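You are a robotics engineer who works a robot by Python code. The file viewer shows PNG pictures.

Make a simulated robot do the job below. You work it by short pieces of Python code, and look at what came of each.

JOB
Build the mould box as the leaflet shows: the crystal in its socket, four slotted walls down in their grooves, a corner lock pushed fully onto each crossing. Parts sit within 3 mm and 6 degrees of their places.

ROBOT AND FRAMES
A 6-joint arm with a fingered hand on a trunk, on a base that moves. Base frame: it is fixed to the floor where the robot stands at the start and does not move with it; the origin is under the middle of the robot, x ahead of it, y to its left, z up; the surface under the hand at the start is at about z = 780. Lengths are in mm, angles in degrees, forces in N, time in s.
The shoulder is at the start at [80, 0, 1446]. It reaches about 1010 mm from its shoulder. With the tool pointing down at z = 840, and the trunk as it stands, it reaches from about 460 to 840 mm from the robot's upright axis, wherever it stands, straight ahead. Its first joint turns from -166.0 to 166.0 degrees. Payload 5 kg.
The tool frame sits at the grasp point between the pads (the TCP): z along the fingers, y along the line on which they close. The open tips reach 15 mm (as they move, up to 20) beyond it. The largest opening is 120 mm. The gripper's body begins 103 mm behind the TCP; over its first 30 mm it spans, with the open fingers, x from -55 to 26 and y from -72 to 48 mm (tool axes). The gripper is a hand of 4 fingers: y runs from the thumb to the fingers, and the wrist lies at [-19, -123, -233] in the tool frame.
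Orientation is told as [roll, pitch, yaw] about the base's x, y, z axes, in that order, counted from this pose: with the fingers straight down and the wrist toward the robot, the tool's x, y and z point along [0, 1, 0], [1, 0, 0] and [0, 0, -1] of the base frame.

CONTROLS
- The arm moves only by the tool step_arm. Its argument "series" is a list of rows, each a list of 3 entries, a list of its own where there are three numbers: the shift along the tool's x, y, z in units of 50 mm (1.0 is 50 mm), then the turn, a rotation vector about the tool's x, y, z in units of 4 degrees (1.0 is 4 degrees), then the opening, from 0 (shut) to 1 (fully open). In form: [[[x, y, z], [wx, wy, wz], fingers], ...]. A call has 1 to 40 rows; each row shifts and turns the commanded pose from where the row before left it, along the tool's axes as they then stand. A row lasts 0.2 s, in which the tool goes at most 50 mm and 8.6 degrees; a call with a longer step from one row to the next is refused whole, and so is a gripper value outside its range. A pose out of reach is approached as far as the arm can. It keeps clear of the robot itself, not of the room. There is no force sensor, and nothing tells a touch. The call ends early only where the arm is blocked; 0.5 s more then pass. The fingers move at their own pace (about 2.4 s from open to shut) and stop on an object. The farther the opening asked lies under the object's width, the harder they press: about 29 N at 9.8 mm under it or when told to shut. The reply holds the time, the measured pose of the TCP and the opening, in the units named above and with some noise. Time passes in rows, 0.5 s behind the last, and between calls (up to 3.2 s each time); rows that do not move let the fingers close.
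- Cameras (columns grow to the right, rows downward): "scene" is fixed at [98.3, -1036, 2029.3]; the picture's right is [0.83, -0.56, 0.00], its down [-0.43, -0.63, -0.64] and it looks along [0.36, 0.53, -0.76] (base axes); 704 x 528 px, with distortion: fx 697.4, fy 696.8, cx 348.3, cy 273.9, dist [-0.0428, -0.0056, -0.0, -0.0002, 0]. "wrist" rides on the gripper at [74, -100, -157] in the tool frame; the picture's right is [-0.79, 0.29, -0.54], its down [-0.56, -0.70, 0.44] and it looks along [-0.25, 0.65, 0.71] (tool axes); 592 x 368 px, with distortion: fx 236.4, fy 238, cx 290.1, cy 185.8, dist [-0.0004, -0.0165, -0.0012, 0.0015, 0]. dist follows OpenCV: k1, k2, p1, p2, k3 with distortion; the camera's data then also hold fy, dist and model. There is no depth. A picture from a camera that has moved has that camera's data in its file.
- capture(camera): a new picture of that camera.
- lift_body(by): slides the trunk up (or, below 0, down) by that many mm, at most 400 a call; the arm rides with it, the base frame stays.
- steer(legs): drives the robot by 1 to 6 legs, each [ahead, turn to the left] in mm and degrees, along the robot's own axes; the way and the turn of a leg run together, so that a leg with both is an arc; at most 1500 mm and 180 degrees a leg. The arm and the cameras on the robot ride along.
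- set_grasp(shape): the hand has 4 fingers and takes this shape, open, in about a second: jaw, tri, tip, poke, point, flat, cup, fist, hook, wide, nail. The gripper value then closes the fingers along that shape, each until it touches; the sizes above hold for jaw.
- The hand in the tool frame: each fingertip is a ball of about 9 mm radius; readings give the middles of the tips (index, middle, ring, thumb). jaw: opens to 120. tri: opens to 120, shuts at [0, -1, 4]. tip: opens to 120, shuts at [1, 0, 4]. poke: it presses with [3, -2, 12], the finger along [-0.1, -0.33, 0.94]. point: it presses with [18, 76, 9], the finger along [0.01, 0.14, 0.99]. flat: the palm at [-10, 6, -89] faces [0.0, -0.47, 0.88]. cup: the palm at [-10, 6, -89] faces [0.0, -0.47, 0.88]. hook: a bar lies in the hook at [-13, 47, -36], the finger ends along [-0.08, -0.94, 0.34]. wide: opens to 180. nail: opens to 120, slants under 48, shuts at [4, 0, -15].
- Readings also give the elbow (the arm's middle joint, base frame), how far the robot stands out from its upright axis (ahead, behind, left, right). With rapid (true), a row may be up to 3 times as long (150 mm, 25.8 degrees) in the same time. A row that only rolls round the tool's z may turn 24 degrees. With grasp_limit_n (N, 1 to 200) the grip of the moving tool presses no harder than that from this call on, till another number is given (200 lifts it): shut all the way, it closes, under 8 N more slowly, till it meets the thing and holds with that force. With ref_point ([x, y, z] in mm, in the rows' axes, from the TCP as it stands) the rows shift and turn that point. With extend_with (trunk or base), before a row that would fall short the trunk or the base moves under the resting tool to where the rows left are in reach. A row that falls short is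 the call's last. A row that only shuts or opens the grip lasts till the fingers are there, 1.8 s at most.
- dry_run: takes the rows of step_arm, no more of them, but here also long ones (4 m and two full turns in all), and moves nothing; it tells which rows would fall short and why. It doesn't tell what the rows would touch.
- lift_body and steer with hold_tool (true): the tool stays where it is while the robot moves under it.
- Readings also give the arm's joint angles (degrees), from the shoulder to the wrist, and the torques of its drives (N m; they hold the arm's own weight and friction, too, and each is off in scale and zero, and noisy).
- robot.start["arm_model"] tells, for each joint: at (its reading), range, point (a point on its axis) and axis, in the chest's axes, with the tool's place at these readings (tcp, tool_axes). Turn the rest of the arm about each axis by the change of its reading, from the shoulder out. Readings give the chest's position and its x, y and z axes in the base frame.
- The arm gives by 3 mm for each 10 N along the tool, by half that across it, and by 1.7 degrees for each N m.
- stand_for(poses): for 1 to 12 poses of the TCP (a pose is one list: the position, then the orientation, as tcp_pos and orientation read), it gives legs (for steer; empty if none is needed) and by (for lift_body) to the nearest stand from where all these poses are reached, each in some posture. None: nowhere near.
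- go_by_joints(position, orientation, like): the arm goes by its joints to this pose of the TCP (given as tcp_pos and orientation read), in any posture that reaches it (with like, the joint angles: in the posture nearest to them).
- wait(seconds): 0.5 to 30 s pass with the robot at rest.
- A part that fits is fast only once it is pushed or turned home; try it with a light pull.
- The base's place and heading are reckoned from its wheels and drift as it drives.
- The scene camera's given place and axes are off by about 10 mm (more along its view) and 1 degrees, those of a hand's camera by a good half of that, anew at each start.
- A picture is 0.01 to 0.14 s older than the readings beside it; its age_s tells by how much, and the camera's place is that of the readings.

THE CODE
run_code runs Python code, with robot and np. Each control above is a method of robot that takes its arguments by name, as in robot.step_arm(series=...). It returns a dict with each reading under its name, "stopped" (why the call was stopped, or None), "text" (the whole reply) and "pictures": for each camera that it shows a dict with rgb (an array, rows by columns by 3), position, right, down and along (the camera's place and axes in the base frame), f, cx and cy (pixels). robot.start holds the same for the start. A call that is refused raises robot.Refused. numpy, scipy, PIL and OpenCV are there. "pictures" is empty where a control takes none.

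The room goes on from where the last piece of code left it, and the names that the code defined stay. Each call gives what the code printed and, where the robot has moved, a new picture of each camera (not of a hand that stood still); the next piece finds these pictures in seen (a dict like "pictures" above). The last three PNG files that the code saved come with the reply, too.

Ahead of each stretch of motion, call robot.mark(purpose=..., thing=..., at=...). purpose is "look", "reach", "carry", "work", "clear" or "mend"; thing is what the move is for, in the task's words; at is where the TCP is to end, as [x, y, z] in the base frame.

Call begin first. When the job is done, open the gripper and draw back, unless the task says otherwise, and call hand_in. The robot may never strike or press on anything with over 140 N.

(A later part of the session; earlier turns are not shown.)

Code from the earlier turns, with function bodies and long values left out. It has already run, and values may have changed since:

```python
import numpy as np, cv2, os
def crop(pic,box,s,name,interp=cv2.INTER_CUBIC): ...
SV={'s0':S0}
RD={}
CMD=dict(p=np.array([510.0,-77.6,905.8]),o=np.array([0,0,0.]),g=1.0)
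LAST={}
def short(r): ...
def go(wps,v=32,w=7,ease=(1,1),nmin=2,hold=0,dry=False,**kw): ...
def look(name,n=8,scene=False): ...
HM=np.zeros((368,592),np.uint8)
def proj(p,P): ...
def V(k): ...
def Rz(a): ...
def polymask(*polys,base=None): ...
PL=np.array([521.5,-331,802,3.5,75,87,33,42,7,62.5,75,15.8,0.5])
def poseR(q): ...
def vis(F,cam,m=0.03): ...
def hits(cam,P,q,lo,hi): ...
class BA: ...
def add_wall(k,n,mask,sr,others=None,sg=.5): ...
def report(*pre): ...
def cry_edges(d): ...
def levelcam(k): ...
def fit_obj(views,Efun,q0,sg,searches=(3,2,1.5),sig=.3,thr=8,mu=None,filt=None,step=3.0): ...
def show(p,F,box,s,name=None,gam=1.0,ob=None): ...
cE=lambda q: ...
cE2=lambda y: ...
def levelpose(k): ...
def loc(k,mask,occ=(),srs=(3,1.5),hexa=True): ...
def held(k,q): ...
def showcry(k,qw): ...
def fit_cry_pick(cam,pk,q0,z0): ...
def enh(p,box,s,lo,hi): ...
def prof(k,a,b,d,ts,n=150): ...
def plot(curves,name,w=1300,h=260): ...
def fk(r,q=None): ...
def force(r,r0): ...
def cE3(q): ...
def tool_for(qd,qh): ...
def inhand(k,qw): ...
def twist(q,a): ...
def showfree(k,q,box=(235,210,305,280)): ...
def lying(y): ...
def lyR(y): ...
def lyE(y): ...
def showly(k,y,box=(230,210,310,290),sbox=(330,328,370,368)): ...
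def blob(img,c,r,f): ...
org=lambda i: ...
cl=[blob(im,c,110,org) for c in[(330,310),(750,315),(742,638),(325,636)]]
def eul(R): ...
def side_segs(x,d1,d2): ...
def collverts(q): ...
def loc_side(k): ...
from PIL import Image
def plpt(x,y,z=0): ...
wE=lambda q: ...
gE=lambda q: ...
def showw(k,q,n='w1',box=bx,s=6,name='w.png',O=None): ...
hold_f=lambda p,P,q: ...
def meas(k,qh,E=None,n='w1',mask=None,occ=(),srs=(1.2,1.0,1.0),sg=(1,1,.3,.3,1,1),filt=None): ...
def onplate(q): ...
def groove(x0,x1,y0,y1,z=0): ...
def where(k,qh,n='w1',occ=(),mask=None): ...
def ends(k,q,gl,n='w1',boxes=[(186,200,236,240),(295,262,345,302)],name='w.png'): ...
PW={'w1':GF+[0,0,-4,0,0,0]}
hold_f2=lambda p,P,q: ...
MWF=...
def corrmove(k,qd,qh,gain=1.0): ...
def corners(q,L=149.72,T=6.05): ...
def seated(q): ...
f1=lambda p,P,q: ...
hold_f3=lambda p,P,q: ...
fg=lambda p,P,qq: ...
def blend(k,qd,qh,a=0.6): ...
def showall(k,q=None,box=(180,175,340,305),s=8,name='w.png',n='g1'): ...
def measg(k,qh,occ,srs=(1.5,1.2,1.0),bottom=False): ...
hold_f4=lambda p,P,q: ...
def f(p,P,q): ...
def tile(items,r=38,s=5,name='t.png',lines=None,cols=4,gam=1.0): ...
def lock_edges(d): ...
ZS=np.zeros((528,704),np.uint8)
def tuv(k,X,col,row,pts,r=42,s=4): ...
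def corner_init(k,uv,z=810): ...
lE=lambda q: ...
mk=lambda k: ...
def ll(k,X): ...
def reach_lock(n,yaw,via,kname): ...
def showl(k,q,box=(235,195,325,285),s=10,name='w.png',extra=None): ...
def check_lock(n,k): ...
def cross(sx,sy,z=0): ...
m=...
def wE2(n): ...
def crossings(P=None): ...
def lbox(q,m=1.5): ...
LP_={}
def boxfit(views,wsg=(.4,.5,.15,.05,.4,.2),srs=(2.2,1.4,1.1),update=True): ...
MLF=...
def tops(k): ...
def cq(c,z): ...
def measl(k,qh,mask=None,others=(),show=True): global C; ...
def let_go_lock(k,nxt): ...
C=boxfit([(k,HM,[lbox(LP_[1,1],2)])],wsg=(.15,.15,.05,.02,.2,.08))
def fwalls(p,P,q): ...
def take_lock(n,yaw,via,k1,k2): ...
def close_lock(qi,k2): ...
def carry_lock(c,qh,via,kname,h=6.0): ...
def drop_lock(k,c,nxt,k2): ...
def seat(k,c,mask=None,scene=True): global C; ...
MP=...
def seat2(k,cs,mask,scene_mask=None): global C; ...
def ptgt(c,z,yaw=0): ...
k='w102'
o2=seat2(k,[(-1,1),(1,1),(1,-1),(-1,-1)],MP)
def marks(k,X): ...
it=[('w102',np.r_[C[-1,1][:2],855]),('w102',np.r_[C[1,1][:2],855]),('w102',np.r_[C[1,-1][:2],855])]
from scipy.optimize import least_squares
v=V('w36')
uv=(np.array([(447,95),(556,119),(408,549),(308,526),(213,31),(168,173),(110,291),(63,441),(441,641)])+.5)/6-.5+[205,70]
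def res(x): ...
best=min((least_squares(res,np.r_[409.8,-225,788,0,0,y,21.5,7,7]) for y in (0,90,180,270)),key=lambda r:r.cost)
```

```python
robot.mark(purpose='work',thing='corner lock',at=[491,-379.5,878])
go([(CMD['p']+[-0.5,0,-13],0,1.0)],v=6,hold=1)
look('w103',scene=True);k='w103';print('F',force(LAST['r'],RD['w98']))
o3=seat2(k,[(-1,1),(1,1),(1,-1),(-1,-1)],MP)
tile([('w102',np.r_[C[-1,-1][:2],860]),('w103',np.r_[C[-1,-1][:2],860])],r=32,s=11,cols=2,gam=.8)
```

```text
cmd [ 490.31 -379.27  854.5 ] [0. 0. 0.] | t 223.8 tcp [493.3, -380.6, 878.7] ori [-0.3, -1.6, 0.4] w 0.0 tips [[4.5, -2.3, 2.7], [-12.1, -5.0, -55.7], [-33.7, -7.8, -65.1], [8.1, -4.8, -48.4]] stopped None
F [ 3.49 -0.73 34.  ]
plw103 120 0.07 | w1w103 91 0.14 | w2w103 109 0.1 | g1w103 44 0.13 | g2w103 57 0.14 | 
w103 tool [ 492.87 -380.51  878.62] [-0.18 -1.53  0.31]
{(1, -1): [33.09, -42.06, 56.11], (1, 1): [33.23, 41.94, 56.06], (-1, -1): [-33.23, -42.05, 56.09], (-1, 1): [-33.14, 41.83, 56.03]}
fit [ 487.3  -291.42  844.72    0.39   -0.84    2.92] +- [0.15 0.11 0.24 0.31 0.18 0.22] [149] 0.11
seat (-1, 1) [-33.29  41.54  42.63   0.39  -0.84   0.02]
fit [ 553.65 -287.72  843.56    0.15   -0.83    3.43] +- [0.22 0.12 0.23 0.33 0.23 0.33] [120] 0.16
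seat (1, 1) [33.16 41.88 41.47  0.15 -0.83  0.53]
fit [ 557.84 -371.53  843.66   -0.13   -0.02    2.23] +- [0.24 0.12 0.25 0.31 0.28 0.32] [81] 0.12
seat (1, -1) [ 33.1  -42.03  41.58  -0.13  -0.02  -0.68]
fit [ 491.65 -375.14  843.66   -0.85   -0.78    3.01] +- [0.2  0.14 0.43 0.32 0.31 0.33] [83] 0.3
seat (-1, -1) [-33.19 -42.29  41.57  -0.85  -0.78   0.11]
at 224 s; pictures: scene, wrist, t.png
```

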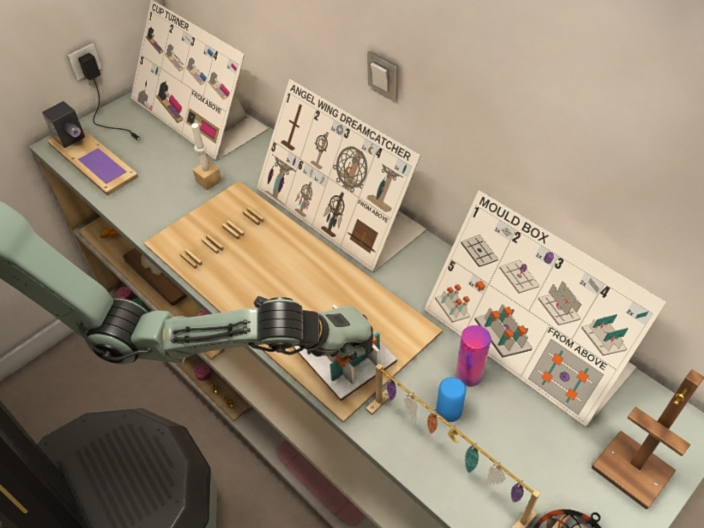

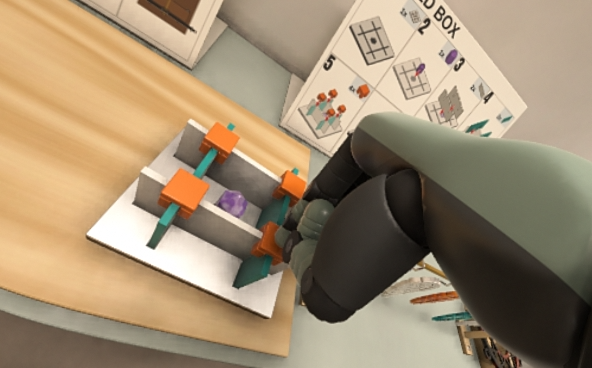

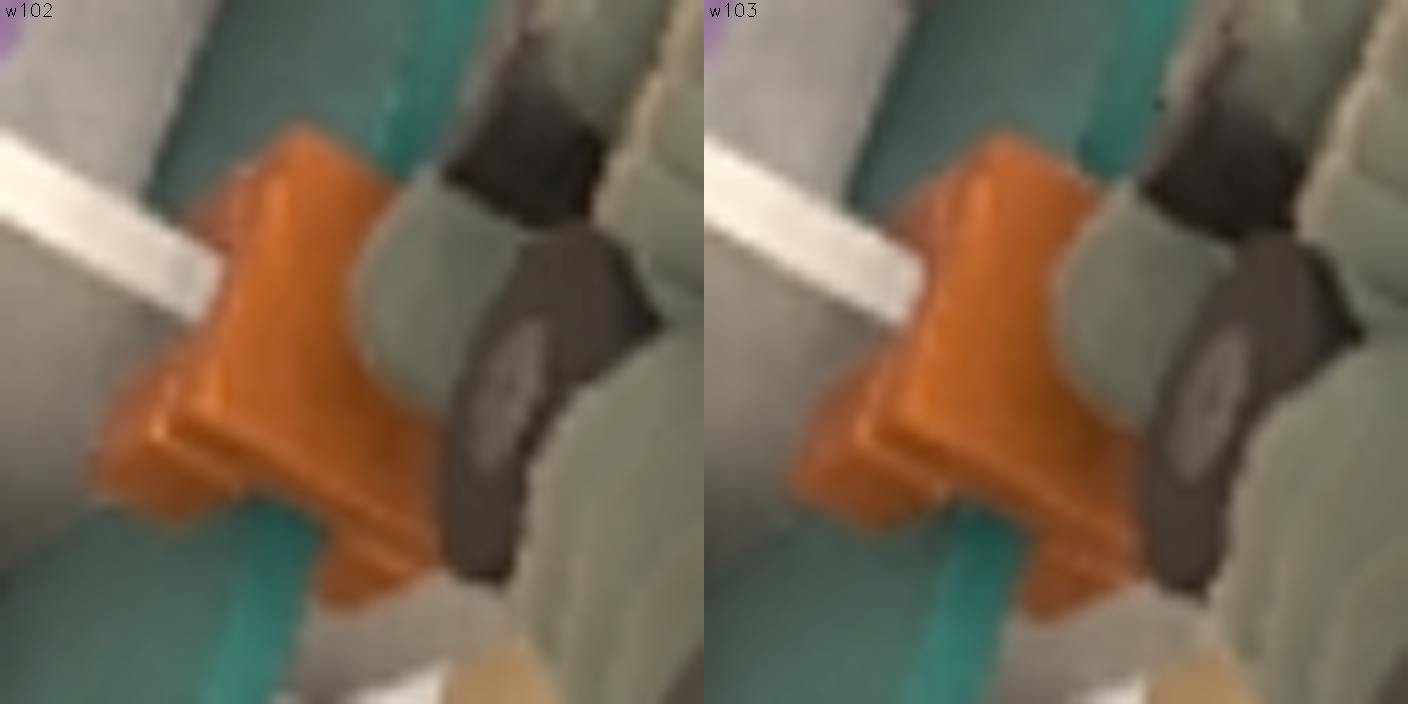

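```python
robot.mark(purpose='clear',thing='mould box',at=[410,-190,990])
s=CMD['p'].copy()
go([(np.r_[s[:2],890],0,1.0),((478,-355,940),0,1.0),((410,-190,990),0,1.0)],v=28)
r=robot.set_grasp(shape='jaw');CMD['g']=1.0;LAST['r']=r;print(short(r))
look('w104',scene=True);k='S:w104'
C=boxfit([('w102',MP,[lbox(x,2) for x in LP_.values()]),(k,ZS,[lbox(x,2) for x in LP_.values()])],wsg=(.5,.5,1,.3,.5,.3))
for n in PW: print(n,onplate(PW[n]))
L=[]
for c in C:
    vs=[(V(k),ZS),(V('w103'),MP)]
    q=fit_obj(vs,lE,np.r_[C[c][:2],843.8,0,0,PL[3]],[1,1,2,1,1,2],searches=(1.5,1.0),step=1.0,filt=fwalls);print('lock',c,onplate(q))
    F=lE(q);L.append(F[vis(F,V(k)['position'])][:,:2])
def fcry(p,P,q):
    ok=fwalls(p,P,q)&(P[:,2]>803)
    for x in LP_.values(): ok&=~hits(p['position'],P,*lbox(x,1))
    return ok
qc=fit_obj([(V('w85'),MLF),(V('w86'),MLF),(V('w103'),MP),(V(k),ZS)],cE,[522.9,-331.3,798.2,0,0,33],[2,2,2,3,3,6],searches=(2,1.5,1.2),step=1.5,filt=fcry);print('crystal',onplate(qc))
crop(SV['w104'],(285,295,405,405),9,'s.png')
Image.fromarray(np.hstack([np.clip(SV['s0']['rgb'],0,255),np.clip(SV['w104']['rgb'],0,255)]).astype(np.uint8)).save('cmp.png')
```

```text
cmd [ 410. -190.  990.] [0. 0. 0.] | t 226.8 tcp [409.8, -190.9, 989.7] ori [-0.1, -0.2, 0.3] w 0.0 tips [[3.8, 0.6, 3.9], [-12.1, -5.0, -55.7], [-33.7, -7.8, -65.1], [8.5, -4.5, -48.4]] stopped None
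t 227.7 tcp [410.2, -191.3, 989.6] ori [0.0, -0.1, 0.3] w 108.5 tips [[6.5, 61.1, 6.2], [-14.8, 60.2, 5.9], [-34.8, 58.4, 2.1], [0.6, -65.7, 2.5]] stopped None
plw102 118 0.06 | w1w102 91 0.1 | w2w102 110 0.07 | g1w102 43 0.08 | g2w102 56 0.11 | plS:w104 67 0.08 | w1S:w104 51 0.11 | w2S:w104 43 0.1 | g1S:w104 36 0.07 | g2S:w104 39 0.11 | 
w102 tool [ 492.41 -380.11  879.57] [-0.14 -0.68  0.3 ]
{(1, -1): [32.68, -41.79, 56.52], (1, 1): [32.9, 42.09, 56.51], (-1, -1): [-33.28, -41.93, 56.47], (-1, 1): [-33.17, 41.92, 56.43]}
w1 [33.41 -0.04 -3.39 -0.08 -0.6  -0.15]
w2 [-32.74  -0.17  -3.5   -0.1   -0.47  -0.07]
g1 [ -0.33 -41.86  -3.36   0.     0.   -89.88]
g2 [ -0.41  42.01  -3.28   0.03   0.01 -89.86]
fit [ 557.35 -371.44  844.11   -0.32    0.13    2.13] +- [0.21 0.13 0.18 0.37 0.32 0.33] [34, 81] 0.12
lock (1, -1) [ 32.62 -41.92  42.02  -0.32   0.13  -0.77]
fit [ 553.19 -287.79  844.07    0.12   -0.88    3.37] +- [0.23 0.17 0.21 0.46 0.26 0.39] [34, 119] 0.16
lock (1, 1) [32.7  41.83 41.98  0.12 -0.88  0.47]
fit [ 492.07 -375.42  843.62   -1.81   -1.36    3.27] +- [0.17 0.13 0.19 0.36 0.35 0.37] [38, 74] 0.24
lock (-1, -1) [-32.78 -42.6   41.53  -1.81  -1.36   0.37]
fit [ 487.42 -291.45  844.57    0.32   -0.96    2.87] +- [0.15 0.15 0.21 0.41 0.2  0.25] [34, 148] 0.12
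lock (-1, 1) [-33.18  41.51  42.48   0.32  -0.96  -0.03]
fit [ 521.11 -331.46  799.65    0.56    2.01   34.1 ] +- [0.15 0.07 0.17 0.18 0.17 0.17] [143, 146, 93, 38] 0.22
crystal [-1.55 -0.15 -2.43  0.56  2.01 31.2 ]
at 228 s; pictures: scene, wrist, s.png, cmp.png
```

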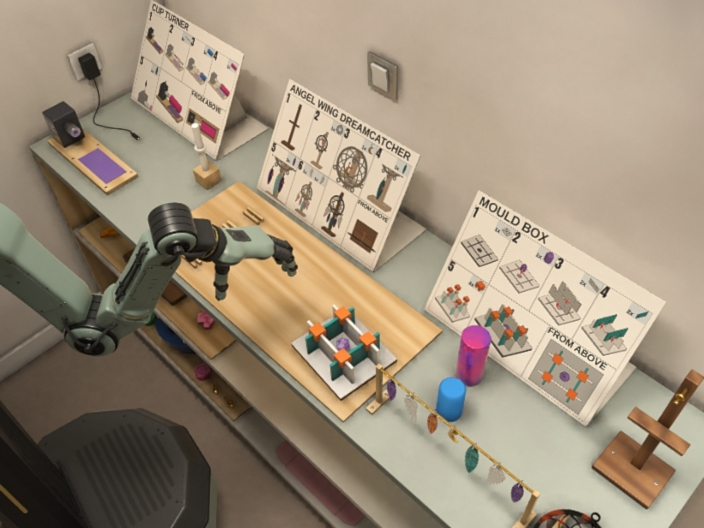

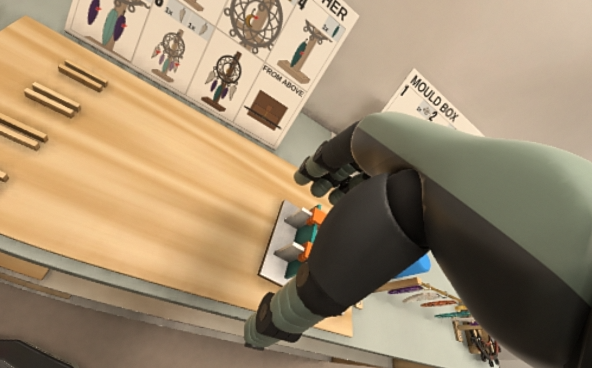

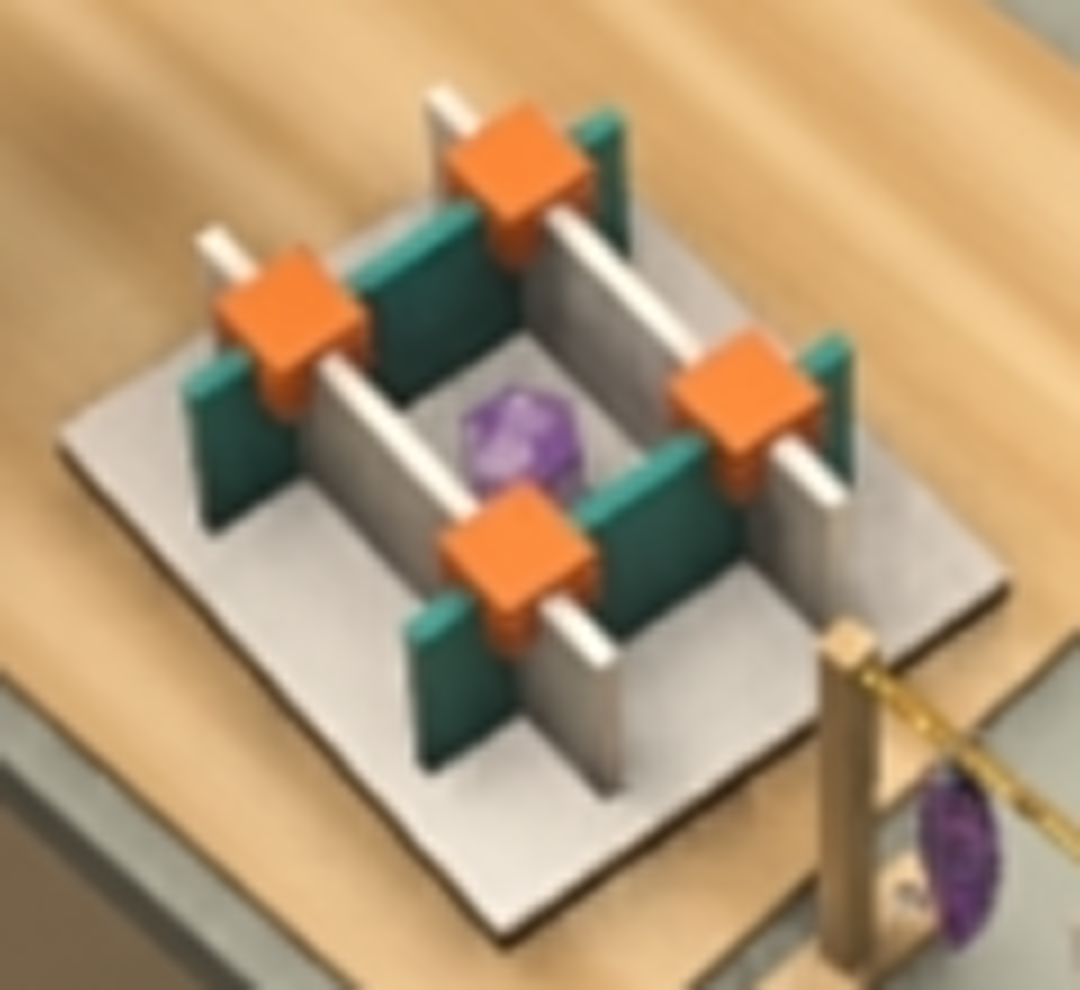

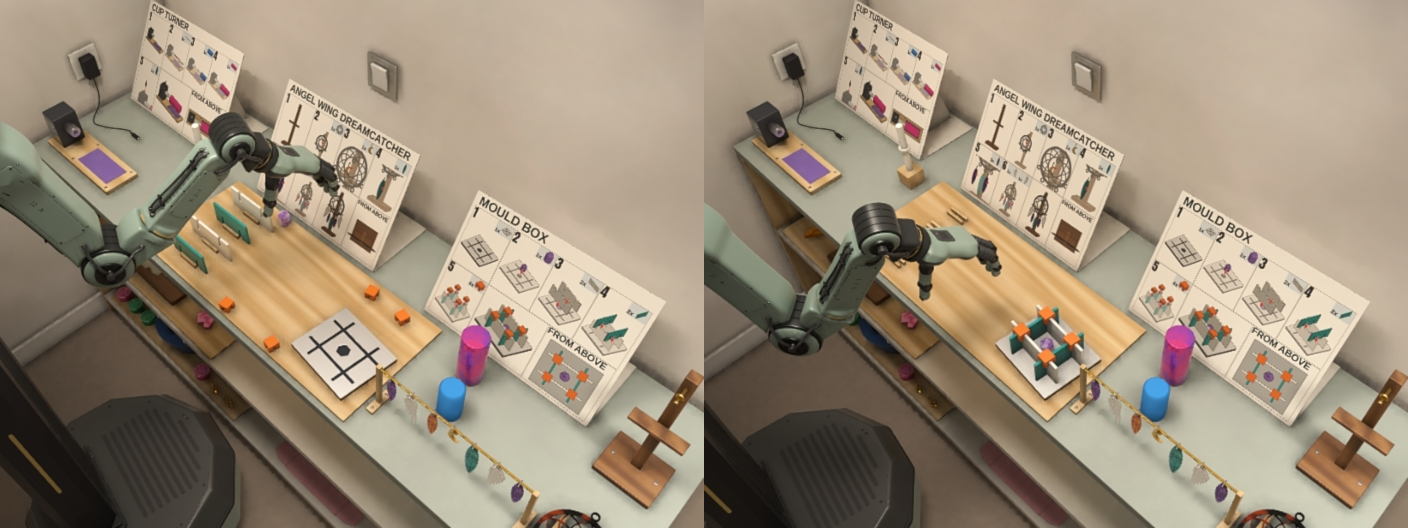

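```python
def fcry2(p,P,q):
    ok=fwalls(p,P,q)&(P[:,2]>815)
    for x in LP_.values(): ok&=~hits(p['position'],P,*lbox(x,1))
    return ok
q0=np.r_[522.9,-331.3,798.3,0,0,34]
for vs in ([('w44',m),('S:w44',ZS)],[('w47',MWF),('S:w47',ZS)],[('w78',MLF),('w85',MLF),('w87',HM),('w101',MP),('w103',MP),('S:w104',ZS)]):
    early=vs[0][0] in('w44','w47')
    qc=fit_obj([(V(a),b) for a,b in vs],cE,q0,[1,1,2,1,1,6],searches=(1.5,1.2,1.0),step=1.0,filt=(lambda p,P,q:P[:,2]>815) if early else fcry2);print(vs[0][0],onplate(qc))
cl=lambda k,X:(lambda F:F[vis(F,V(k)['position'])][:,:2])(cE(q0))
it=[(k,[522.9,-331.3,822]) for k in ['w47','w85','w101','w103']]
tile(it,r=30,s=6,cols=4,lines=cl,name='t.png');tile(it,r=30,s=6,cols=4,name='t2.png')
```

```text
Traceback (most recent call last):
  File "code153", line 8, in <module>
    qc=fit_obj([(V(a),b) for a,b in vs],cE,q0,[1,1,2,1,1,6],searches=(1.5,1.2,1.0),step=1.0,filt=(lambda p,P,q:P[:,2]>815) if early else fcry2);print(vs[0][0],onplate(qc))
  File "code23", line 22, in fit_obj
    F=Efun(q);sel=vis(F,p['position']);ob=edge_obs(p,F[sel][:,:2],sr,m,thr=thr,step=step)
                                          ~~~~~~~~^^^^^^^^^^^^^^^^^^^^^^^^^^^^^^^^^^^^^^^
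  File "code19", line 16, in edge_obs
    if mask is not None and mask[int(round(u[1])),int(round(u[0]))]: continue
                            ~~~~^^^^^^^^^^^^^^^^^^^^^^^^^^^^^^^^^^^
TypeError: string indices must be integers, not 'tuple'
at 228 s; pictures: none, as the robot has not moved
```

```python
m44=polymask([(262,262),(330,240),(592,100),(592,368),(300,330),(262,296)])
for vs in ([('w44',m44),('S:w44',ZS)],[('w47',MWF),('S:w47',ZS)],[('w78',MLF),('w85',MLF),('w87',HM),('w101',MP),('w103',MP),('S:w104',ZS)]):
    early=vs[0][0] in('w44','w47')
    qc=fit_obj([(V(a),b) for a,b in vs],cE,q0,[1,1,2,1,1,6],searches=(1.5,1.2,1.0),step=1.0,filt=(lambda p,P,q:P[:,2]>815) if early else fcry2);print(vs[0][0],onplate(qc))
cl=lambda k,X:(lambda F:F[vis(F,V(k)['position'])][:,:2])(cE(q0))
it=[(k,[522.9,-331.3,822]) for k in ['w47','w85','w101','w103']]
tile(it,r=30,s=6,cols=4,lines=cl,name='t.png');tile(it,r=30,s=6,cols=4,name='t2.png')
```

```text
fit [ 523.13 -332.05  799.14   -1.47    0.17   34.32] +- [0.29 0.26 0.25 0.5  0.44 0.43] [77, 49] 0.22
w44 [ 0.44 -0.85 -2.94 -1.47  0.17 31.42]
fit [ 522.42 -330.58  799.38    1.42   -0.59   34.59] +- [0.17 0.17 0.19 0.28 0.24 0.26] [175, 60] 0.2
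w47 [-0.2   0.66 -2.71  1.42 -0.59 31.69]
fit [ 521.5  -331.32  799.43    0.36    1.59   33.82] +- [0.1  0.08 0.08 0.15 0.14 0.13] [154, 183, 172, 188, 129, 55] 0.29
w78 [-1.16 -0.03 -2.66  0.36  1.59 30.91]
at 228 s; pictures: t.png, t2.png
```

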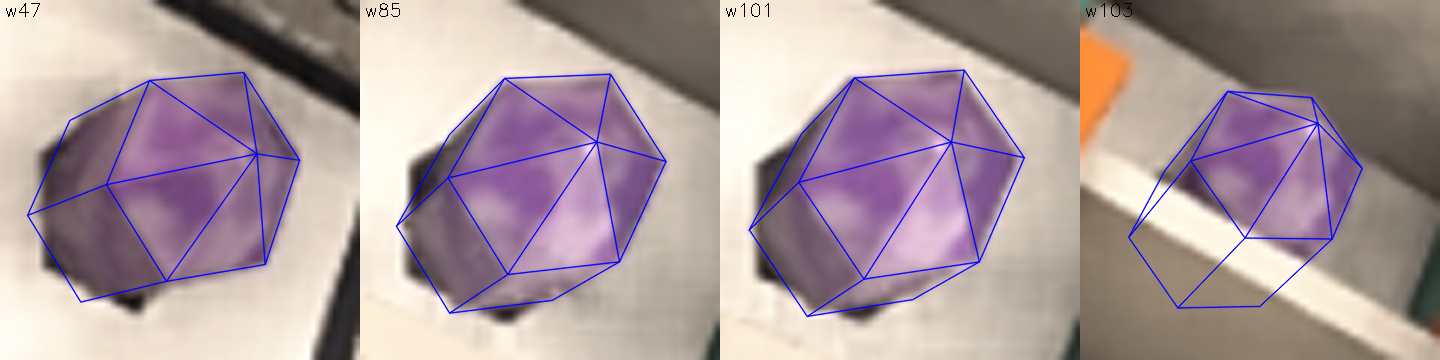

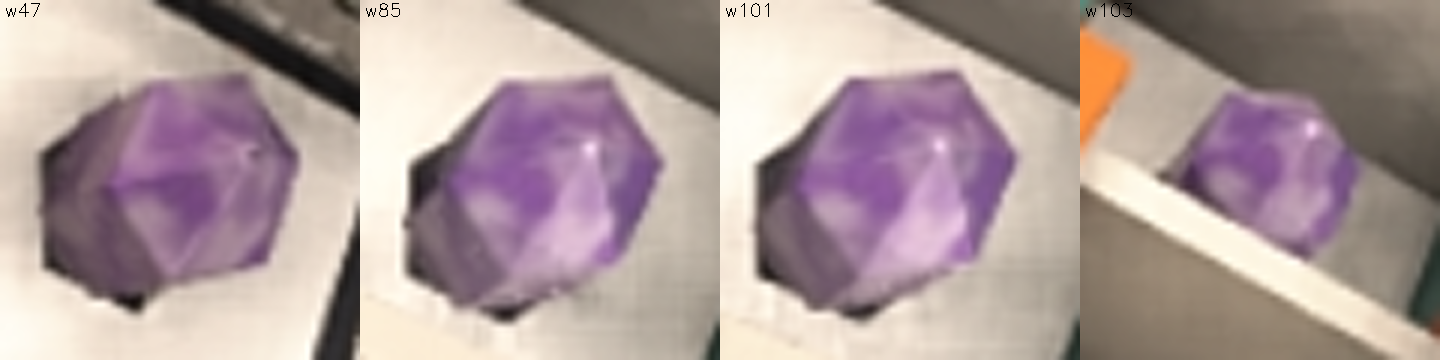

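Request:
hand_in()

```text
Handed in.
```

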